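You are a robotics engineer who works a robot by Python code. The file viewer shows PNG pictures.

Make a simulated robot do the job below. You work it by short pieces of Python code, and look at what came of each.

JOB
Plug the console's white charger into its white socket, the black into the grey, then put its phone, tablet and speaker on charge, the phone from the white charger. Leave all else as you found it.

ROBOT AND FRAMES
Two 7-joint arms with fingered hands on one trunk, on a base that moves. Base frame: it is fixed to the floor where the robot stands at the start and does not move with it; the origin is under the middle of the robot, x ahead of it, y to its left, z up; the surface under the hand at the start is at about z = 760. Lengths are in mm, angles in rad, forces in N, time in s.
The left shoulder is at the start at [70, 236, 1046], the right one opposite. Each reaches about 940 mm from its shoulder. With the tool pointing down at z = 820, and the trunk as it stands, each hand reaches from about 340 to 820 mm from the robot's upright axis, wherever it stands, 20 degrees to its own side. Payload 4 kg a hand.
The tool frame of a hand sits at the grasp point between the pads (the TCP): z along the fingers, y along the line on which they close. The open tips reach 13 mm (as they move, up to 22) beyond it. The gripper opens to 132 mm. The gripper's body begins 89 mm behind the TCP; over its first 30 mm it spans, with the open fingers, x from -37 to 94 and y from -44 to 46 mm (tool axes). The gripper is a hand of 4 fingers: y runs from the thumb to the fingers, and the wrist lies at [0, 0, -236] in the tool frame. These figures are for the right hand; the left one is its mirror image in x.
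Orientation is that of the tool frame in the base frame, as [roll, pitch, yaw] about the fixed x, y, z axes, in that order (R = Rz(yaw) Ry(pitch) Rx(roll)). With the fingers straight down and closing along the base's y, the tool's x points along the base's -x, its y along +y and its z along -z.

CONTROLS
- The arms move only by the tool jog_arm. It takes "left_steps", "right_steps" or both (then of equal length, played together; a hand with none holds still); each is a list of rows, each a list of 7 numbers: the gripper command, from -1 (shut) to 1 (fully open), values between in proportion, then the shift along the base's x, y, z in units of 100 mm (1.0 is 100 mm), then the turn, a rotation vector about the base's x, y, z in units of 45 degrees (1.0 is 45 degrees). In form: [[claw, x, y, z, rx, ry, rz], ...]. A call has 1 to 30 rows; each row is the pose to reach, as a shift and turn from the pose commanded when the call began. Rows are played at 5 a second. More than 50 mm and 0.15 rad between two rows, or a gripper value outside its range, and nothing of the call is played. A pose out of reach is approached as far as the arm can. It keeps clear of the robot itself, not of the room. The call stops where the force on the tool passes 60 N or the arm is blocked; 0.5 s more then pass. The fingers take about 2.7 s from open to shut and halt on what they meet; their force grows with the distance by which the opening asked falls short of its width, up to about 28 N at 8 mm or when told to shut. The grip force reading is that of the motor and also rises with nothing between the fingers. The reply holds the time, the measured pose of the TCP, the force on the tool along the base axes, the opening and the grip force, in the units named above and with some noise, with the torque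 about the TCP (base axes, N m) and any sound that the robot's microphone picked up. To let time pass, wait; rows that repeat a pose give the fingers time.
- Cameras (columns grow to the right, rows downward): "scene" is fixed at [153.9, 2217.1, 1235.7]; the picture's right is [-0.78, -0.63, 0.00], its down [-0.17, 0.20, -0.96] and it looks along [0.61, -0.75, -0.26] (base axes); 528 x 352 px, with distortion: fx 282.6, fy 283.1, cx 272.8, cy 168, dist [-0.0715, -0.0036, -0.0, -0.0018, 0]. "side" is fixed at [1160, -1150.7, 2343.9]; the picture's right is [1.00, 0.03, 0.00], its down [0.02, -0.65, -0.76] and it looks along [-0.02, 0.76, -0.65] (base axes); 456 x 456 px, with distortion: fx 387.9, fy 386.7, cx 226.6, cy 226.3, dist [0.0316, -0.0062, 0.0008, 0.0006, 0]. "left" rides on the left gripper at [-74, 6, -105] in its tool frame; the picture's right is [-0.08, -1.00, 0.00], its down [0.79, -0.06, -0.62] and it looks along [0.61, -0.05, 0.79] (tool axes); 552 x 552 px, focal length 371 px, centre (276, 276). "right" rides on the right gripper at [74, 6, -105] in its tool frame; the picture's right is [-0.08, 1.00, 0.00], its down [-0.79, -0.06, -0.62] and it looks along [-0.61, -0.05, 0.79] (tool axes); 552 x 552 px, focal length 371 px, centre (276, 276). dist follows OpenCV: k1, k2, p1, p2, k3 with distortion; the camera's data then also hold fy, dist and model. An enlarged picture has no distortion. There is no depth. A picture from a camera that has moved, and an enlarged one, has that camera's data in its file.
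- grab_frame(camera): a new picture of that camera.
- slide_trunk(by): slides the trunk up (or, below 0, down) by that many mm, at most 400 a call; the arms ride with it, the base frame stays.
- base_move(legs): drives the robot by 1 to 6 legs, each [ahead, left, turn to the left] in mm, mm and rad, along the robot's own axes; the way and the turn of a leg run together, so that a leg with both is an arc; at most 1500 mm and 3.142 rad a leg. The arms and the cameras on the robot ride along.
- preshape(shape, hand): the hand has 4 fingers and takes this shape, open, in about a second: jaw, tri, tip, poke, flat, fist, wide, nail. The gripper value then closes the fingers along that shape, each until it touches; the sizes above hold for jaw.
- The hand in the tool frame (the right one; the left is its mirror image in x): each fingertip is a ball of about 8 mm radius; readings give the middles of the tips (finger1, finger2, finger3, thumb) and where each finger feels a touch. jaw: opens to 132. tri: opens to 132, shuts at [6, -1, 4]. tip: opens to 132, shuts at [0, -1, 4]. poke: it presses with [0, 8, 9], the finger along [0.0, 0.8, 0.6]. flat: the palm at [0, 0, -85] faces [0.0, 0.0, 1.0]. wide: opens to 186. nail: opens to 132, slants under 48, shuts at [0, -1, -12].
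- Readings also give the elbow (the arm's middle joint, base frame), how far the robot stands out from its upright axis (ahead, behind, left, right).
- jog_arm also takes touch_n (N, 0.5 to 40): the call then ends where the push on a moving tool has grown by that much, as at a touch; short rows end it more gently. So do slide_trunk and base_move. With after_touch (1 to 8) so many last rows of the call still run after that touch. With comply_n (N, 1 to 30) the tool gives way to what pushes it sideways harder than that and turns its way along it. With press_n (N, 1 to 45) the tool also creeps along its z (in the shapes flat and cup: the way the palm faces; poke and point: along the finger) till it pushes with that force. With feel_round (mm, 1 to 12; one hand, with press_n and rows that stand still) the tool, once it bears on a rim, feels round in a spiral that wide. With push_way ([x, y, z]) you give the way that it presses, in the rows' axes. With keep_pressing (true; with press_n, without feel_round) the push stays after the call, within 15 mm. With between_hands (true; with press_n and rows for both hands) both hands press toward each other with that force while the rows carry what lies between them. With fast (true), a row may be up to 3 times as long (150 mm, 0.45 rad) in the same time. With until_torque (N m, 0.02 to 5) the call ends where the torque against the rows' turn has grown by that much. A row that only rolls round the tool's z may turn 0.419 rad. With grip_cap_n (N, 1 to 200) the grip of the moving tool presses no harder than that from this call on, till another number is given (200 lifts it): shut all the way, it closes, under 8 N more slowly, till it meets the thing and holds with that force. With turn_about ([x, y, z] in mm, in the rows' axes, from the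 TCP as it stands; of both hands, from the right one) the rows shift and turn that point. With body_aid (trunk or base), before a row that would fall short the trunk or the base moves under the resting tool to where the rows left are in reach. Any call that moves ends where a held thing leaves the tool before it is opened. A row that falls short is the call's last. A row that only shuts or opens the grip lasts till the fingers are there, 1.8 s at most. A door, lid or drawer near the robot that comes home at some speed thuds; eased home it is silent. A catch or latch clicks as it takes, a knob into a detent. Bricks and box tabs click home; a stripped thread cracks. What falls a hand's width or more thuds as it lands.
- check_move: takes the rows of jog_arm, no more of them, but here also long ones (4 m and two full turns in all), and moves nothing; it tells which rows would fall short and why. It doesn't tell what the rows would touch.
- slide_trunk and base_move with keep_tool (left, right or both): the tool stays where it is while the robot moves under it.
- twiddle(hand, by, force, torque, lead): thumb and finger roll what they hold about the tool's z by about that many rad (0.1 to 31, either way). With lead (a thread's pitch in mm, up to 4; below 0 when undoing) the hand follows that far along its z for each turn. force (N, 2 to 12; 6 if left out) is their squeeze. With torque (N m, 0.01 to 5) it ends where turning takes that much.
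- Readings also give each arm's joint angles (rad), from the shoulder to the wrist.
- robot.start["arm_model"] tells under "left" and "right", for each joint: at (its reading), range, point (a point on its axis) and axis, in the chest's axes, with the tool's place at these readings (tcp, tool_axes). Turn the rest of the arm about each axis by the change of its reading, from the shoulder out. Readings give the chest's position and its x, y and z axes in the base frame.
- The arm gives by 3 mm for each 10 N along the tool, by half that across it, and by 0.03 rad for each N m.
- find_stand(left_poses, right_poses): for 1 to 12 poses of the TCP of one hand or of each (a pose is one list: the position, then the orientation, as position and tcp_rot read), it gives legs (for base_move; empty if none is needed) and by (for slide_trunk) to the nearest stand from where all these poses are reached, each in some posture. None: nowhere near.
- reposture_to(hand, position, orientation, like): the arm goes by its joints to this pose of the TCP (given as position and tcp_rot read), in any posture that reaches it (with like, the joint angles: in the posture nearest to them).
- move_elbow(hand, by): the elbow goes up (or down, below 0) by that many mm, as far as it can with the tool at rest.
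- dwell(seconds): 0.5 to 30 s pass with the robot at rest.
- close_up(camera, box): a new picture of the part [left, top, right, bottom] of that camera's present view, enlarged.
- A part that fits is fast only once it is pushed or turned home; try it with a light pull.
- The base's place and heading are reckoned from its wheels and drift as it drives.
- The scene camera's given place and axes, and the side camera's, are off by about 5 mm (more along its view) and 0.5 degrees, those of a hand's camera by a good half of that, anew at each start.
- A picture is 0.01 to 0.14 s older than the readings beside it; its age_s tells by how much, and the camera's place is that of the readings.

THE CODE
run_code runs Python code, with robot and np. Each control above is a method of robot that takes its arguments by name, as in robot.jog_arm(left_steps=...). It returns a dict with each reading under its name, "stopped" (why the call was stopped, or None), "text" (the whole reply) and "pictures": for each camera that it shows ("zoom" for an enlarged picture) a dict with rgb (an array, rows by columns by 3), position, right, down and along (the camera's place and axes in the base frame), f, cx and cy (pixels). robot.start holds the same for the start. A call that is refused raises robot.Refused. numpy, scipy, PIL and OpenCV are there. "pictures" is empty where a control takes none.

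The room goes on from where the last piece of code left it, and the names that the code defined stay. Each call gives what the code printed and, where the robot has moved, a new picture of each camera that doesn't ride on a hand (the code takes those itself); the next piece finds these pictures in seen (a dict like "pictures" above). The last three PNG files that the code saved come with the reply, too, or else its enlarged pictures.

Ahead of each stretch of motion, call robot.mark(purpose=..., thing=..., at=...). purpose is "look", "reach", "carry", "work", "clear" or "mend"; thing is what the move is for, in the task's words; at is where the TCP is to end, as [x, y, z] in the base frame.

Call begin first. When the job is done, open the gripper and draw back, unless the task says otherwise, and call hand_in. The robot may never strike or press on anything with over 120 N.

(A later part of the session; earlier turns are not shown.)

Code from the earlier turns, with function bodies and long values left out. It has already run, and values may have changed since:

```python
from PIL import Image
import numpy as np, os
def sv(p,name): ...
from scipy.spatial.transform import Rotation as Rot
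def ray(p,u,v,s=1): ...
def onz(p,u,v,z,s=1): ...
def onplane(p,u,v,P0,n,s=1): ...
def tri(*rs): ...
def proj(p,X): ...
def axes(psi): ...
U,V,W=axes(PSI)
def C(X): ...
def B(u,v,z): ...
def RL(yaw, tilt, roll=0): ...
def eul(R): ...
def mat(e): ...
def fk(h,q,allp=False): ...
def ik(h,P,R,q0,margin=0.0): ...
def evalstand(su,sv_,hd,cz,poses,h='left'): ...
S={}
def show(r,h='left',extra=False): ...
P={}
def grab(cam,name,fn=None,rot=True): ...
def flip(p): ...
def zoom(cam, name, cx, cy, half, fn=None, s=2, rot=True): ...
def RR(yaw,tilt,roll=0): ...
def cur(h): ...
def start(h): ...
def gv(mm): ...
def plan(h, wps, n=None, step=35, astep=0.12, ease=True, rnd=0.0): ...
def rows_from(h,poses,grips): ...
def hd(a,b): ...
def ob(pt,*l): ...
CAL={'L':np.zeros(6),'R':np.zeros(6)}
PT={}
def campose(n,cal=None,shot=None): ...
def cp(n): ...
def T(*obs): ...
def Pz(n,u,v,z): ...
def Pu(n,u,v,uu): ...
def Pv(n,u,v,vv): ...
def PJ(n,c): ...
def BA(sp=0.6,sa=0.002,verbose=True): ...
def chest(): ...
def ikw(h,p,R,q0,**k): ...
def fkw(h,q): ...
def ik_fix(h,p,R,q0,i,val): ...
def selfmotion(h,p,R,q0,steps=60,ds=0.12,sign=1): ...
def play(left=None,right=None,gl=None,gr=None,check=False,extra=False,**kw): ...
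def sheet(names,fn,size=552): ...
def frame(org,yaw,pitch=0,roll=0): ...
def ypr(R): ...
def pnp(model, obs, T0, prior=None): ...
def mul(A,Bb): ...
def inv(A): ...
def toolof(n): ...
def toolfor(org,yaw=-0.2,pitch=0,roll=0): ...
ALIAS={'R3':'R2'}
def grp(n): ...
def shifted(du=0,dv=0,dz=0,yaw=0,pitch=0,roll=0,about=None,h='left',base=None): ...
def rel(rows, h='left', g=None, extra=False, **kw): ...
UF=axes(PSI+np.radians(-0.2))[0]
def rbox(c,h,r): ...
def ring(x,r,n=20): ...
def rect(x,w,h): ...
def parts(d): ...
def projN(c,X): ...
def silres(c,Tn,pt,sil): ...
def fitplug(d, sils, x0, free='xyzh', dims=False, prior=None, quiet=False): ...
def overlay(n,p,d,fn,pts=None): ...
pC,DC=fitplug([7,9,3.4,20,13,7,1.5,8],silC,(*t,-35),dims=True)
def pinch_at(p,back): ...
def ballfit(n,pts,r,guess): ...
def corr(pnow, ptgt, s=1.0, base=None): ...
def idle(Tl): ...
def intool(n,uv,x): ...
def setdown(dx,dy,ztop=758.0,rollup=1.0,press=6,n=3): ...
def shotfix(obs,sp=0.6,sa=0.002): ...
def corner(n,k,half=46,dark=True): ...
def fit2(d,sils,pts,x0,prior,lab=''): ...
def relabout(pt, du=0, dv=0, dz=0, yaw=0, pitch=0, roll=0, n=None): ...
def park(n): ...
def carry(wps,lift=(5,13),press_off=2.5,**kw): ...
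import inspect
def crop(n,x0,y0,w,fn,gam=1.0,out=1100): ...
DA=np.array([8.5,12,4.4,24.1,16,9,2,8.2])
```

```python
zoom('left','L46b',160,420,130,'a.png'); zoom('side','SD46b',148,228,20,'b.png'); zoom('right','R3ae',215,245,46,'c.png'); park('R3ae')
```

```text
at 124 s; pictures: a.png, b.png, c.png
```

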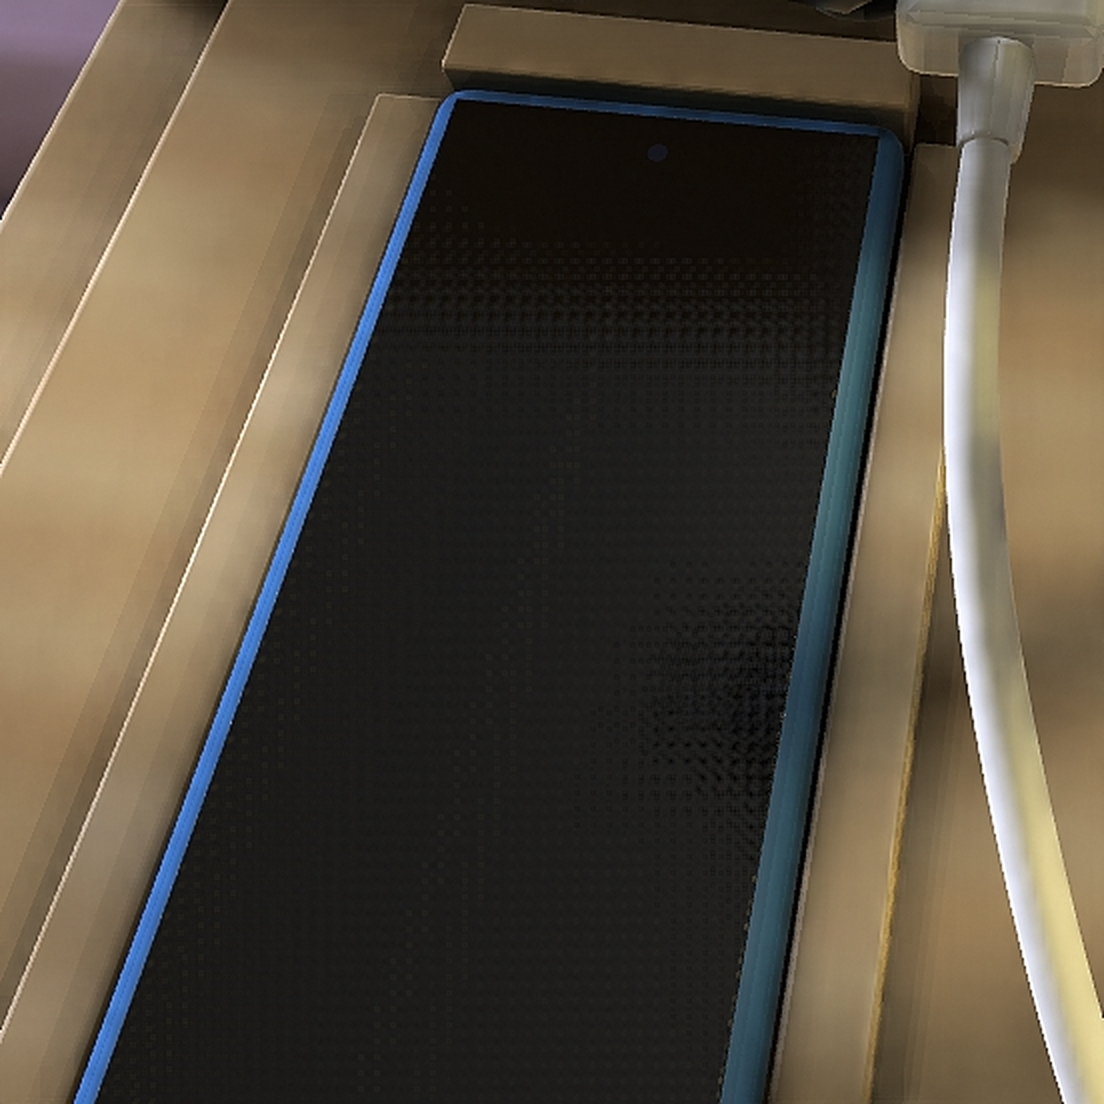

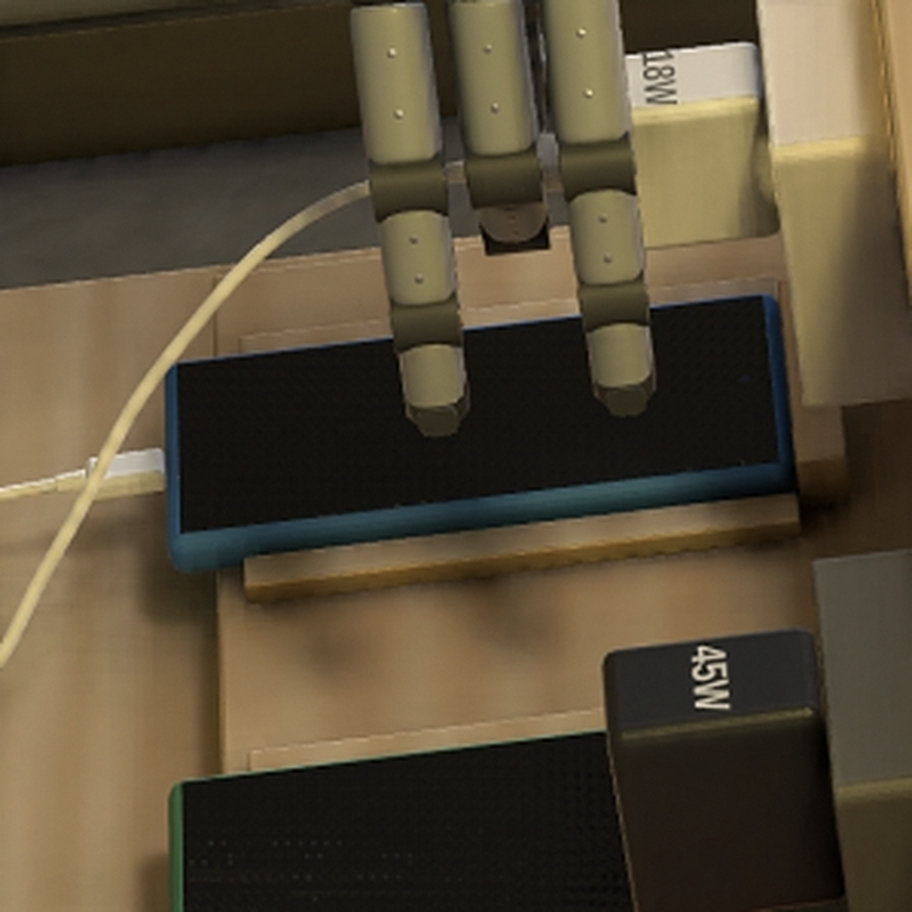

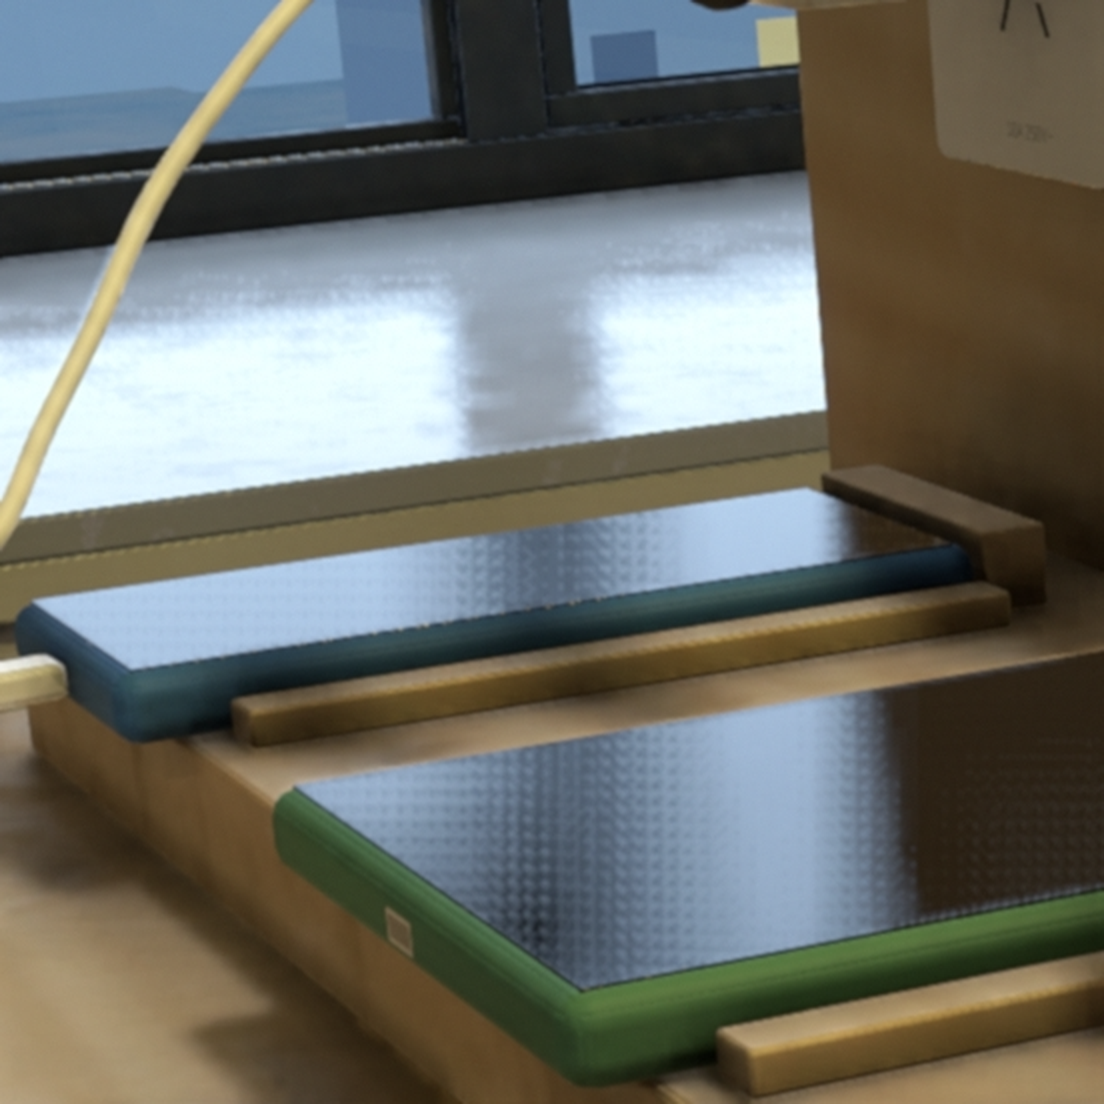

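```python
print({k:np.round(v,1).tolist() for k,v in PT.items()})
for nm,(x,y) in dict(Ci_tip=(383,325),Ci_rear=(379,288),Co_tip=(268,343),Co_rear=(263,306),bar_tip=(330,442),bar_rear=(334,478),A_tip=(224,447),A_rear=(219,490),edge1=(189,80),edge2=(106,790),blackU=(315,97),orU=(225,756)).items():
    print(nm,Pz('SD46',x,y,765))
zoom('right','R3af',135,275,60,'a.png'); park('R3af')
zoom('side','SD46c',110,258,18,'b.png')
zoom('scene','SC46',405,165,42,'c.png')
print(sorted(k for k in P if k.startswith('L'))[-60:])
```

```text
{'gs': [855.3, 194.9, 931.7], 'gsE': [855.3, 194.9, 913.7], 'sp0': [766.7, 164.6, 813.7], 'spdot0': [779.1, 137.0, 856.1], 'stopFL': [752.8, 114.8, 805.6], 'stopFR': [753.1, 35.5, 805.7], 'stopRR': [765.3, 35.6, 805.6], 'railR': [702.2, 22.9, 796.8], 'railL': [702.9, 128.2, 796.2], 'blabel0': [571.8, 186.0, 824.1], 'tport': [682.7, 295.6, 796.8], 'tscrFR': [687.1, 230.7, 803.5], 'wport0': [485.7, 318.8, 785.1], 'wlabel0': [512.3, 320.0, 807.8], 'wW0': [516.0, 308.6, 808.8], 'btip0': [512.9, 276.0, 767.4], 'oAcorner0': [449.7, 287.3, 766.8], 'oAend0': [451.6, 245.9, 768.7], 'bend0': [513.3, 235.7, 768.7], 'wsE': [856.6, 434.9, 913.7], 'w1_0': [507.7, 330.8, 808.3], 'wpinR0': [554.4, 315.7, 787.6], 'wpinL0': [553.8, 328.4, 787.4], 'tscrFL': [687.7, 360.5, 803.4], 'trailBL': [881.1, 376.7, 795.6], 'trailBR': [877.8, 213.0, 796.7], 'bportC0': [546.0, 186.0, 807.1], 'bportA0': [546.0, 186.0, 779.1], 'bW0': [567.7, 176.1, 823.9], 'kin0': [540.4, 381.8, 765.1], 'kout0': [477.3, 371.8, 764.8], 'ws': [504.7, -304.4, 975.7], 'wsLtop': [856.9, 441.7, 934.7], 'wsRtop': [856.9, 428.8, 934.7], 'tscrBL': [881.1, 360.4, 801.4], 'gsRhole': [855.1, 185.5, 931.8], 'b4_0': [567.5, 192.3, 824.2], 'bWTR0': [575.6, 174.2, 823.9], 'wport1': [804.4, 435.8, 931.3], 'gsRtop':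 [855.2, 188.5, 935.0], 'bportA1': [804.6, 194.9, 917.3], 'trailFR': [703.2, 213.4, 796.3], 'pport': [684.0, 495.8, 796.5], 'pscrFR': [688.1, 460.2, 803.0], 'pscrFL': [688.6, 531.2, 803.1], 'pportTR': [684.0, 490.3, 798.9], 'pportTL': [684.1, 501.2, 798.9]}
Traceback (most recent call last):
  File "code99", line 3, in <module>
    print(nm,Pz('SD46',x,y,765))
             ~~^^^^^^^^^^^^^^^^
  File "code17", line 17, in Pz
    def Pz(n,u,v,z): return C(onz(cp(n),u,v,z))
                                  ~~^^^
  File "code17", line 13, in cp
    o,Rc=campose(n); p=P[n]
         ~~~~~~~^^^
  File "code17", line 10, in campose
    c=CAL[n[0]] if cal is None else cal; s=SHOT.get(grp(n),np.zeros(6)) if shot is None else shot
      ~~~^^^^^^
KeyError: 'S'
at 124 s; pictures: none, as the robot has not moved
```

```python
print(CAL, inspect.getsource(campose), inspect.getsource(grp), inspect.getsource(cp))
def Sz(n,x,y,z): return C(onz(P[n],x,y,z))
for nm,(x,y,z) in dict(railR=(677,694,796.8),tscrFR=(641,413,803.5),Ci_tip=(383,325,765),Ci_rear=(379,288,765),Co_tip=(268,343,765),Co_rear=(263,306,765),bar_tip=(330,442,766),bar_rear=(334,478,766),A_tip=(224,447,766),A_rear=(219,490,766),edge1=(189,80,762),edge2=(106,790,762),blackU=(315,97,764),orU=(225,756,764)).items():
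    print(nm,Sz('SD46',x,y,z))
zoom('right','R3af',135,275,60,'a.png'); park('R3af')
zoom('side','SD46c',103,254,18,'b.png')
zoom('scene','SC46',405,165,42,'c.png')
```

```text
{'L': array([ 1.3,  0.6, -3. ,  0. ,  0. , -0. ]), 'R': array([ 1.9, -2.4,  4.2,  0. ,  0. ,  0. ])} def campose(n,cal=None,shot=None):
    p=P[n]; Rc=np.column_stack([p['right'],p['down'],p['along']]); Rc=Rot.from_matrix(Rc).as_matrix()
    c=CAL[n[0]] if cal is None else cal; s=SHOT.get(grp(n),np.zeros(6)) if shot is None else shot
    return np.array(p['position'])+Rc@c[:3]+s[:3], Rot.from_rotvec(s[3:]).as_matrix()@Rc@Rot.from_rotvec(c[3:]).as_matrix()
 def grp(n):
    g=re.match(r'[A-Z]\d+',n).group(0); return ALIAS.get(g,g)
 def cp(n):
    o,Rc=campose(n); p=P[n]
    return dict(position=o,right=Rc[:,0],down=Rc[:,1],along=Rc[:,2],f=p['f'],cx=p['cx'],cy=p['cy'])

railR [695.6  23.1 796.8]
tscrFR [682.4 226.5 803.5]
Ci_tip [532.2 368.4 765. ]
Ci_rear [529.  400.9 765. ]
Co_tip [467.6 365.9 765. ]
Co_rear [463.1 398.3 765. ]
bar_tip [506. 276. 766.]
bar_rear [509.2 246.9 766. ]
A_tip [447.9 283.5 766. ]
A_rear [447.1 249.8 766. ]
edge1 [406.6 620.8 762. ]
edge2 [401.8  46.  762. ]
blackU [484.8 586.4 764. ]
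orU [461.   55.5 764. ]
at 124 s; pictures: a.png, b.png, c.png
```

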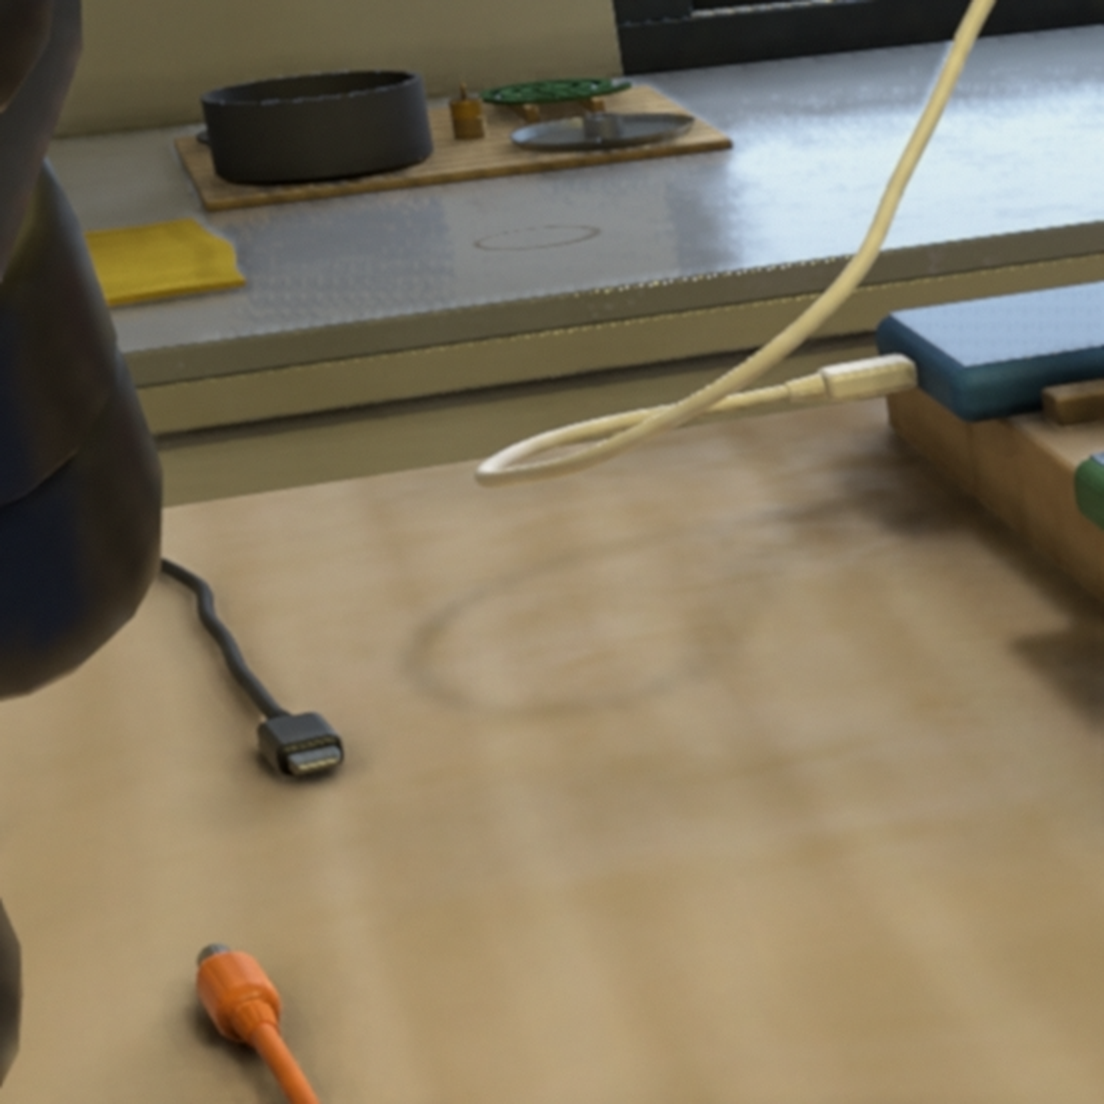

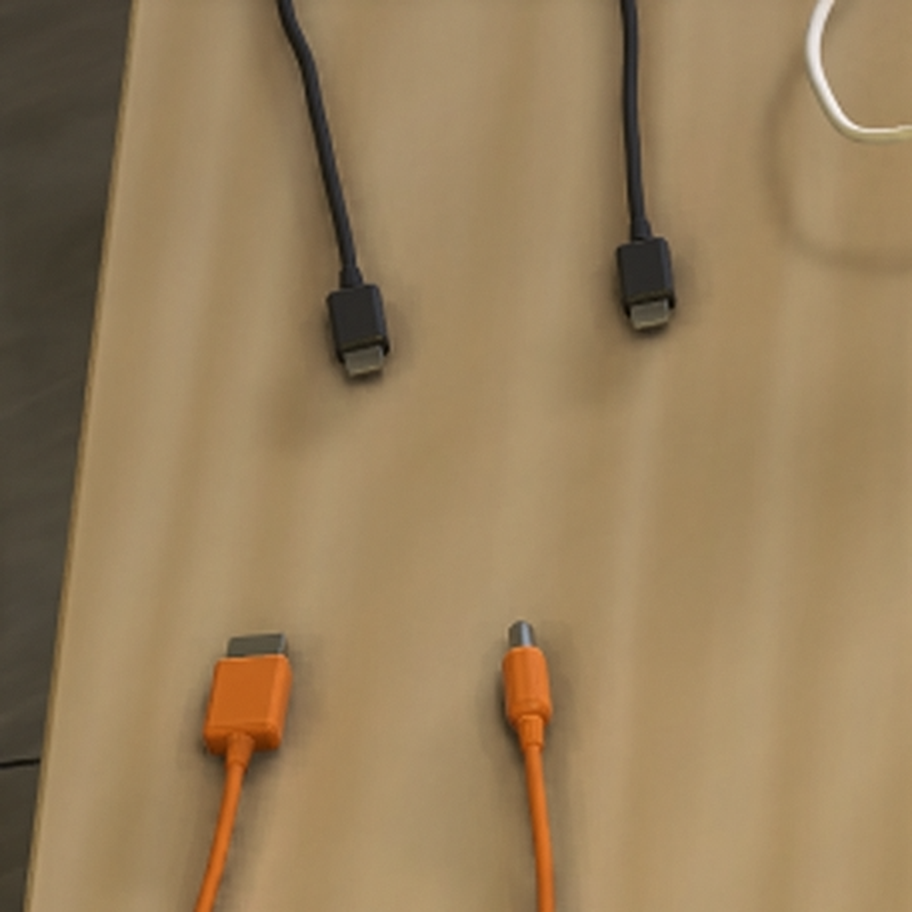

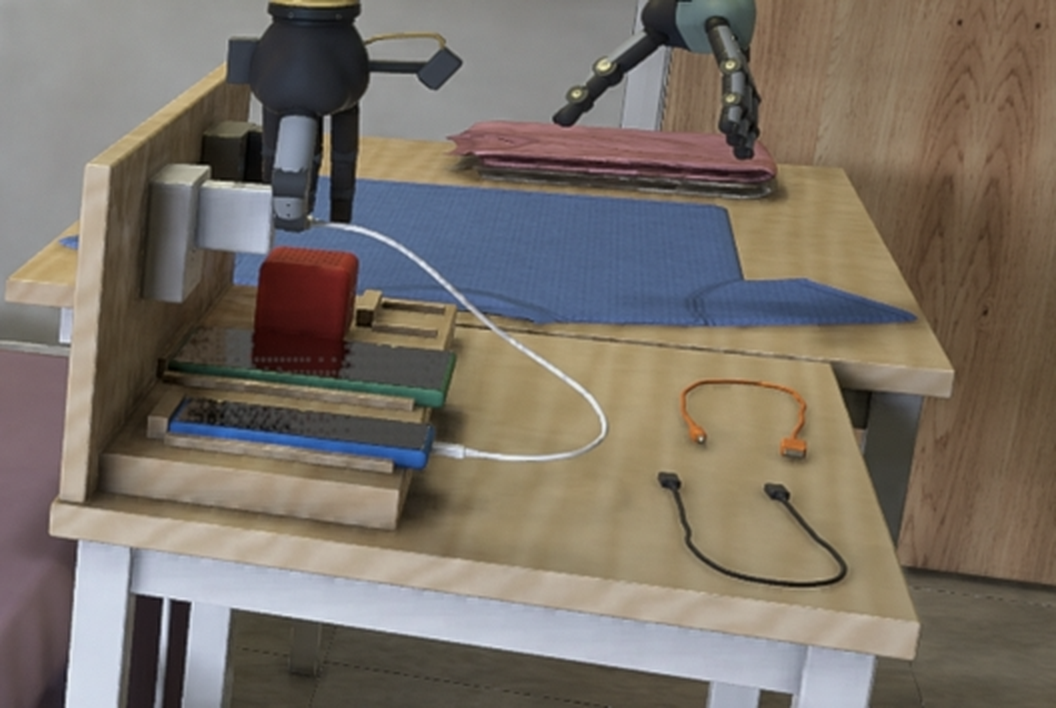

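```python
CAL['S']=np.zeros(6); ALIAS['S']='S'
for k in ('SD46','SD46c'): 
    q=dict(P[k]); q['position']=np.array(q['position'])+B(6,3,0); P['S1'+k[4:]]=q
print('Ci tip',Pz('R3af',316,766,765.2),T(('R3af',316,766),('S1c',651,326)),'rear',T(('R3af',288,722),('S1c',642,243)))
print('Co tip',Pz('S1c',365,374,765.2),Pz('S1c',354,292,765.2))
print('bar',T(('R3af',212,953),('S1c',520,625)),T(('R3af',252,1015),('S1c',531,720)))
print('A',Pz('S1c',258,636,766.3),Pz('S1c',241,745,766.3))
print('white apex',T(('R3af',482,472),('S1',450,212)),T(('R3af',560,468),('S1',490,243)))
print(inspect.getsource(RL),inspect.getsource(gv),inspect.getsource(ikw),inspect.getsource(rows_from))
print(S['r']['text'])
```

```text
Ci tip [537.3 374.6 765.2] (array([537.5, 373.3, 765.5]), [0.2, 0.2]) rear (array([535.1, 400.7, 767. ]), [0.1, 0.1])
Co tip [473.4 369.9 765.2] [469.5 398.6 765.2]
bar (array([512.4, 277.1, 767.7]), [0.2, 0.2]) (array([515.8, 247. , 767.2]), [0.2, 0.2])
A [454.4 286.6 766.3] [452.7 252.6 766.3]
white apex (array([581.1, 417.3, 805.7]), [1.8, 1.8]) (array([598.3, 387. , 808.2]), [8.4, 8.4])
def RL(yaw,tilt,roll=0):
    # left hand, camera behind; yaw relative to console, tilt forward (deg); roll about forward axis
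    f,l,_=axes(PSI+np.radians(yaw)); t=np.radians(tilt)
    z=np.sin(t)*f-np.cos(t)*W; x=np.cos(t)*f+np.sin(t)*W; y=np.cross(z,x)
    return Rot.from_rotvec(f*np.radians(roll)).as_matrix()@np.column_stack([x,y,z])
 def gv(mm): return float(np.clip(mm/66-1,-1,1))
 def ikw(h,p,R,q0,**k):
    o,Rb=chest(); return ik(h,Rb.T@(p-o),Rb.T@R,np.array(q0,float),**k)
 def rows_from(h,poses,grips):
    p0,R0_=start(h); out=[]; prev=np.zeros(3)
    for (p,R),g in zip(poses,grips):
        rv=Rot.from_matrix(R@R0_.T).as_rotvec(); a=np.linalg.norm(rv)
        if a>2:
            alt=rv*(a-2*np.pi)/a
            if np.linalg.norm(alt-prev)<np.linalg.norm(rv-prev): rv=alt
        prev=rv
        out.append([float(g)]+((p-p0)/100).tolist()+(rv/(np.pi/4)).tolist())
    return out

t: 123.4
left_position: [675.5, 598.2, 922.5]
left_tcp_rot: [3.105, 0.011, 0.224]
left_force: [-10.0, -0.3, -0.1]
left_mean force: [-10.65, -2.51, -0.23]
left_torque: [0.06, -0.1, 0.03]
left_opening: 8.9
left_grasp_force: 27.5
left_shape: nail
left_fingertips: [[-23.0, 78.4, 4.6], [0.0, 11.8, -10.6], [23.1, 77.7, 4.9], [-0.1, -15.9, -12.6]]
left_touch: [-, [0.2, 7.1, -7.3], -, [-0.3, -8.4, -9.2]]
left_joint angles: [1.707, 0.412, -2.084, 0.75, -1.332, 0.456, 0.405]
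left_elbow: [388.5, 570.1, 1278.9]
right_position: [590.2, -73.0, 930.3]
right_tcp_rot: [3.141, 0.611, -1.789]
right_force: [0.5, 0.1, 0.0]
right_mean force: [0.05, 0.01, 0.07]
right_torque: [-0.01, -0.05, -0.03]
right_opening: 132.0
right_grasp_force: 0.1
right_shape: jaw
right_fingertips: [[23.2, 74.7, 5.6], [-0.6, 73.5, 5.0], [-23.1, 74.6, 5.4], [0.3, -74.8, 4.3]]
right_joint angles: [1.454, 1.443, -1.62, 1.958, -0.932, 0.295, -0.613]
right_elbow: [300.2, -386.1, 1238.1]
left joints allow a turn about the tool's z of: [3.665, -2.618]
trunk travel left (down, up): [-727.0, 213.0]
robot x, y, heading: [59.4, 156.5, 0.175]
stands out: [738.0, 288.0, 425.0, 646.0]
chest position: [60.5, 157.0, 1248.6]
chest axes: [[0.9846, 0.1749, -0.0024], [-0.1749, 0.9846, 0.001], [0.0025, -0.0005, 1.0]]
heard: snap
at 124 s; pictures: none, as the robot has not moved
```

```python
robot.mark(purpose='clear',thing="white cable's USB-A plug",at=B(786,435,975).tolist())
r=rel([(-4.5,0,0),(-4.5,0,0),(-4.5,0,8),(-6,0,28)],g=[-1,gv(27),gv(27),gv(27)])
grab('left','L47','a.png'); zoom('left','L47a',270,330,80,'b.png')
```

```text
t 125.8 stop: None | pos(c) [785.8 434.  951.4] F(c) [-0.7 -0.6 -0.1] T(c) [0.01, -0.04, 0.0] open 28.2 grip 0.0
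   left joints allow a turn about the tool's z of: [3.665, -2.618]
at 126 s; pictures: scene, side, a.png, b.png
```

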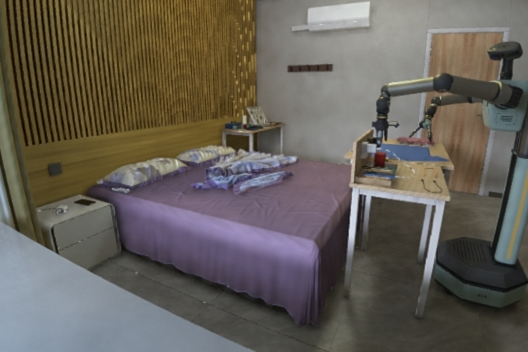

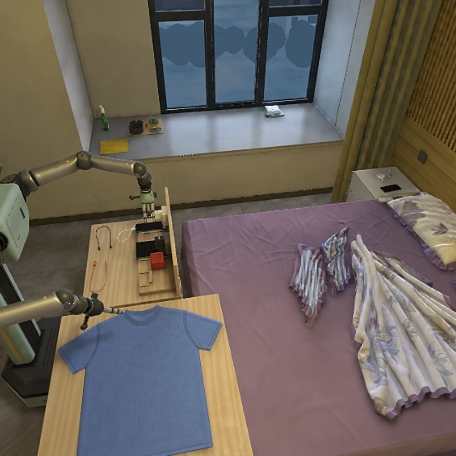

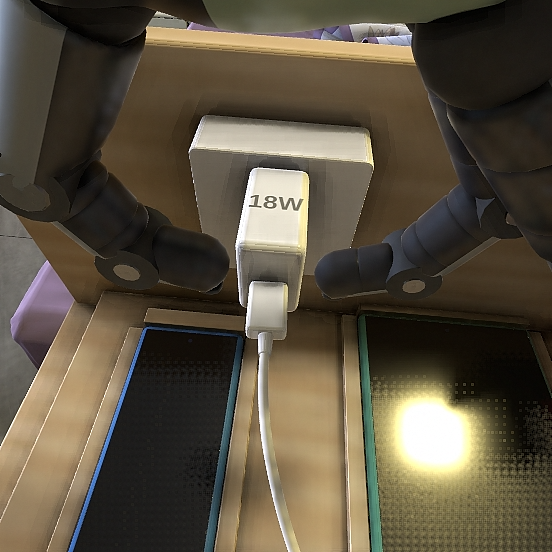

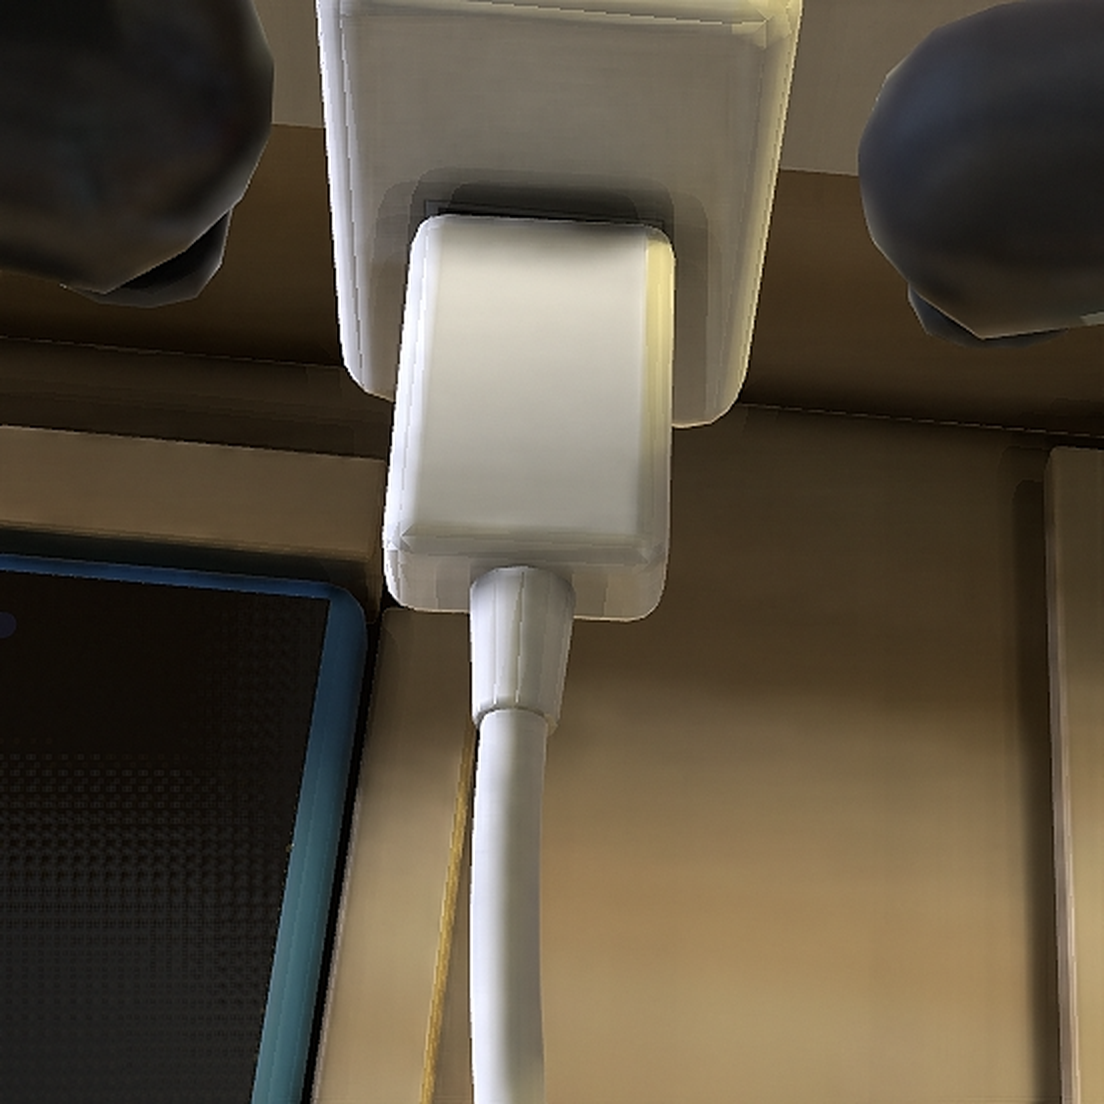

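```python
s47={'L47a':{'b':[(440,215),(412,245),(384,540),(388,592),(412,610),(640,621),(664,597),(675,255),(655,226)],'r':[(471,590),(473,715),(574,600),(559,720)]}}
for z in (931.0,931.5,932):
    p47,_=fitplug(DA,s47,[812,435.5,z,0,0,0],free='xyh')
print([Pu('L47a',*x,804.3) for x in [(427,200),(664,220)]])
hov=(B(535.7,393.7,781),RL(-85,0))
wps=[(B(745,430,968),RL(-8,0)),(B(600,375,915),RL(-58,0)),(B(537,385,830),RL(-85,0)),hov]
pl=plan('left',wps,rnd=1.0); print(len(pl)); play(pl,gl=gv(21),check=True);
```

```text
fit rms 2.52 pose [814.45, 435.71, 931.0, 2.16, 0.0, 0.0] sd [0.06, 0.16, 0.31] 
fit rms 2.01 pose [814.16, 435.7, 931.5, 2.19, 0.0, 0.0] sd [0.06, 0.13, 0.25] 
fit rms 1.62 pose [813.87, 435.68, 932.0, 2.19, 0.0, 0.0] sd [0.05, 0.11, 0.22] 
[array([804.3, 442.5, 937.5]), array([804.3, 428.2, 937.5])]
16
CHECK: ok
at 126 s; pictures: scene, side
```

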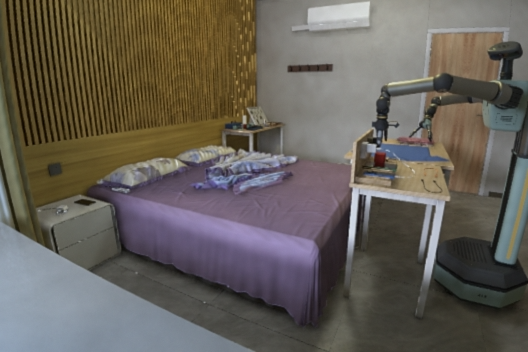

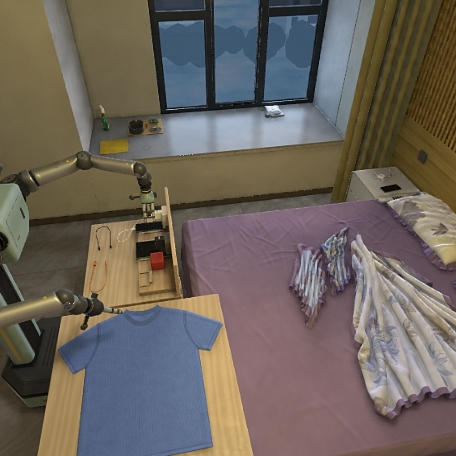

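```python
robot.mark(purpose='reach',thing="black cable's USB-C plug (for the tablet)",at=hov[0].tolist())
r=play(pl,gl=gv(21),extra=True)
grab('left','L48','a.png'); q=PJ('L48',(536,388,765)); print(q); zoom('left','L48a',q[0],q[1],60,'b.png')
zoom('right','R3ag',120,280,60,'c.png'); park('R3ag')
```

```text
t 129.9 stop: None | pos(c) [537.1 395.1 781.5] F(c) [-0.1 -0.5  0.3] T(c) [0.0, 0.01, -0.03] open 19.7 grip 0.1
   left_tcp_rot: [3.141, -0.002, -1.254]
   left_fingertips: [[-23.0, 103.9, -11.8], [0.0, 18.3, -10.9], [22.4, 103.4, -13.4], [0.8, -20.0, -13.2]]
   left_joint angles: [1.614, 0.876, -2.161, 1.958, -1.035, -0.176, -0.407]
   left_elbow: [279.3, 691.4, 1240.0]
   left joints allow a turn about the tool's z of: [2.618, -3.491]
   off aim [1.4 1.4 0.5] [-0.12, 0.02, 0.45]
[278.6 306. ]
at 130 s; pictures: scene, side, a.png, b.png, c.png
```

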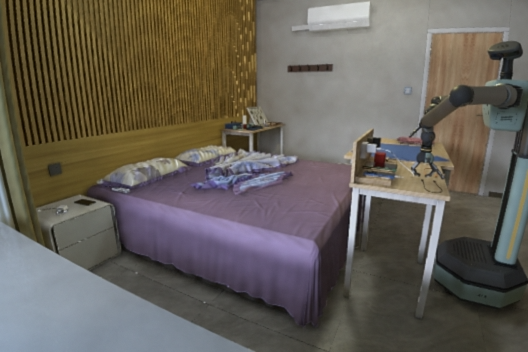

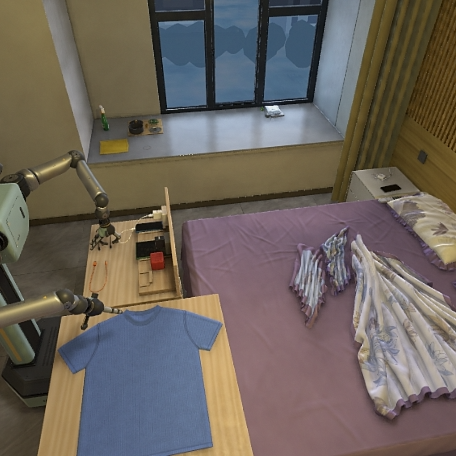

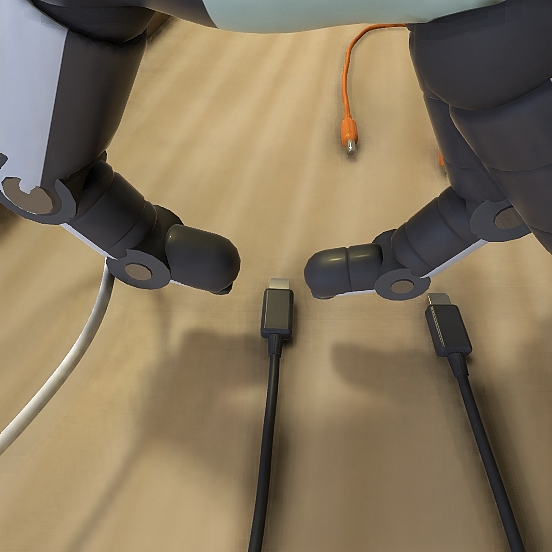

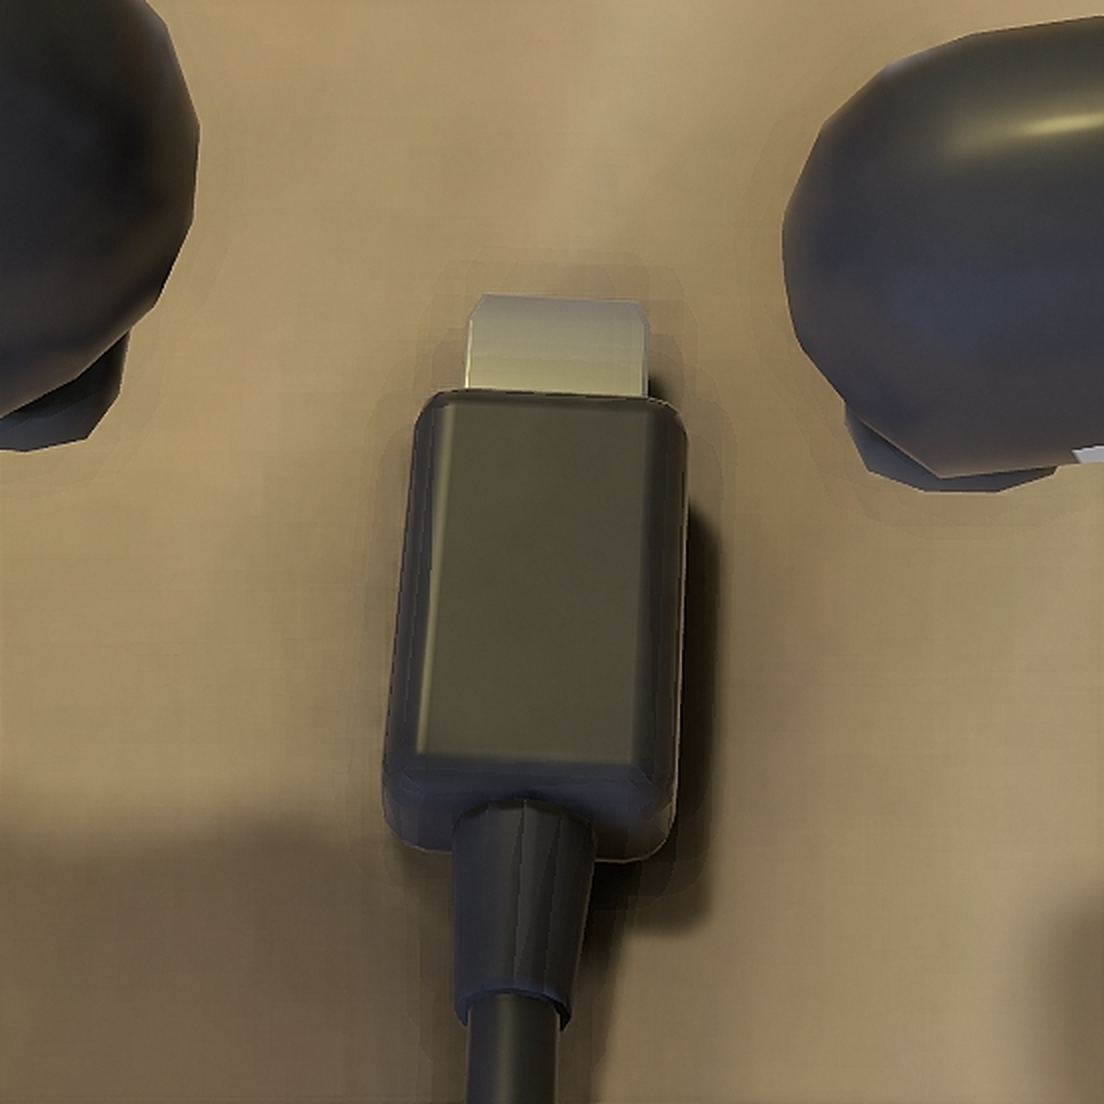

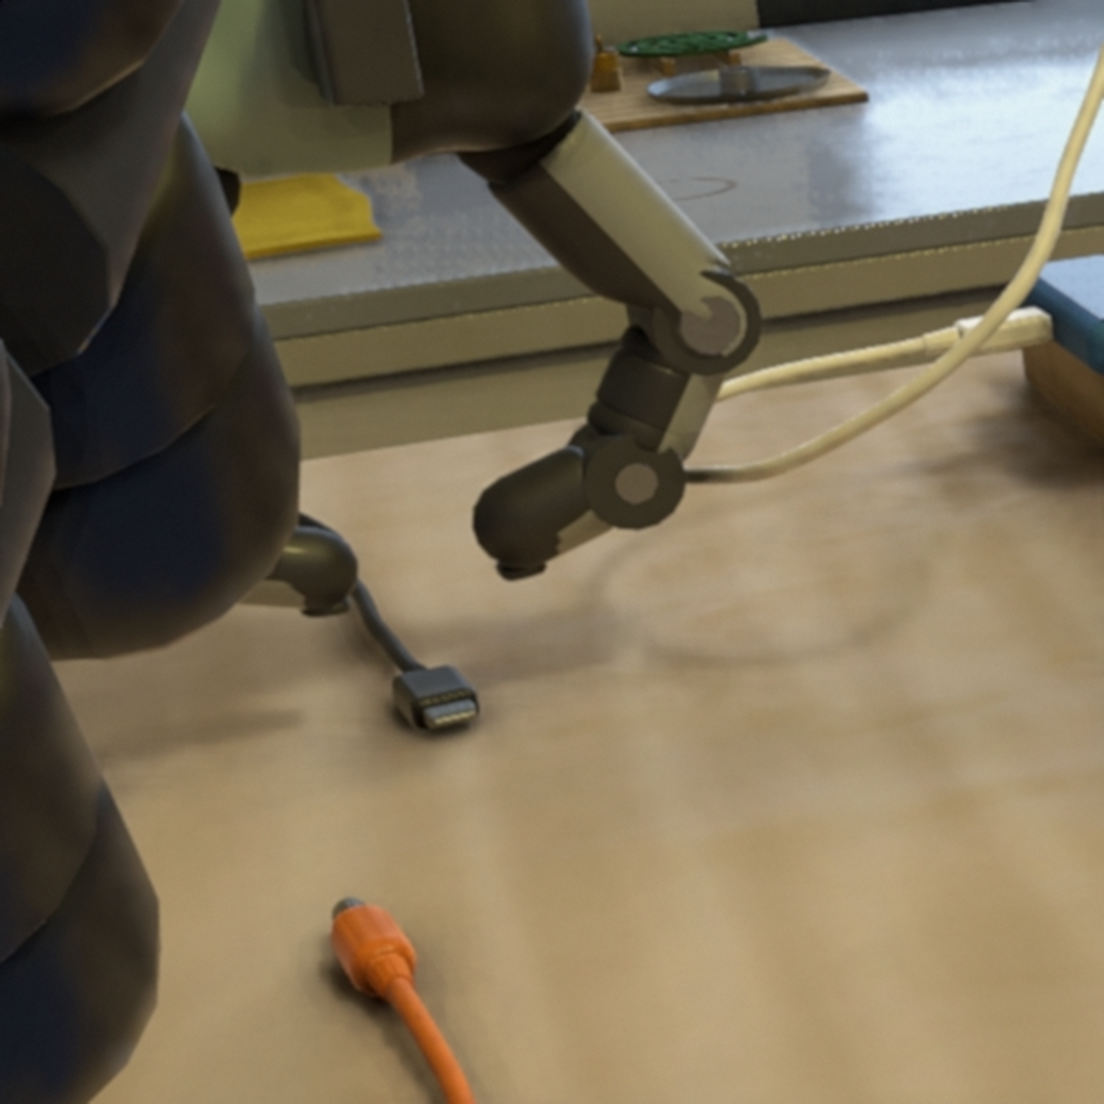

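```python
s48={'L48a':{'m':[(483,295),(560,298),(640,303),(469,320),(465,385),(650,328),(648,392)],'b':[(440,392),(415,425),(382,775),(386,825),(405,846),(632,862),(664,848),(677,790),(688,440),(668,403)],'r':[(453,830),(455,1010),(596,835),(572,1015)]}}
p48,_=fitplug(DC,s48,[537.4,374.3,765.3,-85,0,0],free='xyh')
p48b,_=fitplug(DC,s48,[537.4,374.3,765.3,-85,0,0],free='xyzh')
Tt=toolof('L48a'); print(C(Tt[0]),ypr(Tt[1]@np.diag([1,-1,-1])))
q=Tt[1].T@(B(*(pinch_at(p48,21.0)))-Tt[0]); print('pinch in tool',q)
q2=Tt[1].T@(B(*(pinch_at(p48b,21.0)))-Tt[0]); print('pinch in tool',q2)
```

```text
fit rms 1.44 pose [537.6, 374.78, 765.3, -83.72, 0.0, 0.0] sd [0.03, 0.04, 0.1] 
fit rms 1.18 pose [537.65, 374.42, 764.76, -83.72, 0.0, 0.0] sd [0.04, 0.17, 0.25, 0.1] 
[538.5 393.7 780.6] [np.float64(-84.66), np.float64(0.09), np.float64(-0.01)]
pinch in tool [-2.2  3.  15.3]
pinch in tool [-1.9  3.  15.8]
at 130 s; pictures: none, as the robot has not moved
```

```python
def setdown2(dx,dy,yaw=0,ztop=758.0,rollup=1.2,press=6,n=3,g=None):
    p0,R0_=start('left'); d=R0_@np.array([dx,dy,0]); d[2]=0
    R1=Rot.from_rotvec(W*np.radians(yaw)).as_matrix()@R0_@Rot.from_euler('x',-rollup,degrees=True).as_matrix()
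    h=cur('left')[0][2]-ztop
    play([(p0+d*0.8-W*h*0.4,R1),(p0+d-W*h*0.8,R1),(p0+d-W*h,R1)],gl=g)
    return rel([(0,0,0)]*n,press_n=press,extra=True)
r=setdown2(q[0]-0.3,q[1]+0.8,yaw=-2.0)
zoom('left','L49a',272,262,60,'a.png'); zoom('right','R3ah',120,290,46,'b.png'); park('R3ah')
```

```text
t 130.8 stop: None | pos(c) [533.3 396.7 758. ] F(c) [-0.4  1.   0.6] T(c) [-0.02, -0.01, 0.03] open 19.7 grip 0.0
   left joints allow a turn about the tool's z of: [2.618, -3.491]
   off aim [1.6 0.8 0.5] [0.11, 0.1, 0.1]
t 131.9 stop: None | pos(c) [532.9 396.5 757.5] F(c) [0.1 0.7 7.2] T(c) [-0.02, -0.1, -0.01] open 22.5 grip 0.0
   left_tcp_rot: [3.126, 0.002, -1.295]
   left_mean force: [0.16, 0.23, 4.33]
   left_fingertips: [[-23.0, 103.9, -11.8], [0.3, 18.2, -10.7], [22.4, 103.4, -13.4], [0.8, -20.0, -13.2]]
   left_touch: [-, [0.5, 14.9, -3.7], -, [-0.4, -20.5, -3.3]]
   left_joint angles: [1.559, 0.852, -2.173, 1.906, -0.995, -0.185, -0.471]
   left_elbow: [283.1, 683.4, 1227.5]
   right_mean force: [0.35, 0.05, -0.07]
   left joints allow a turn about the tool's z of: [2.618, -3.491]
at 132 s; pictures: scene, side, a.png, b.png
```

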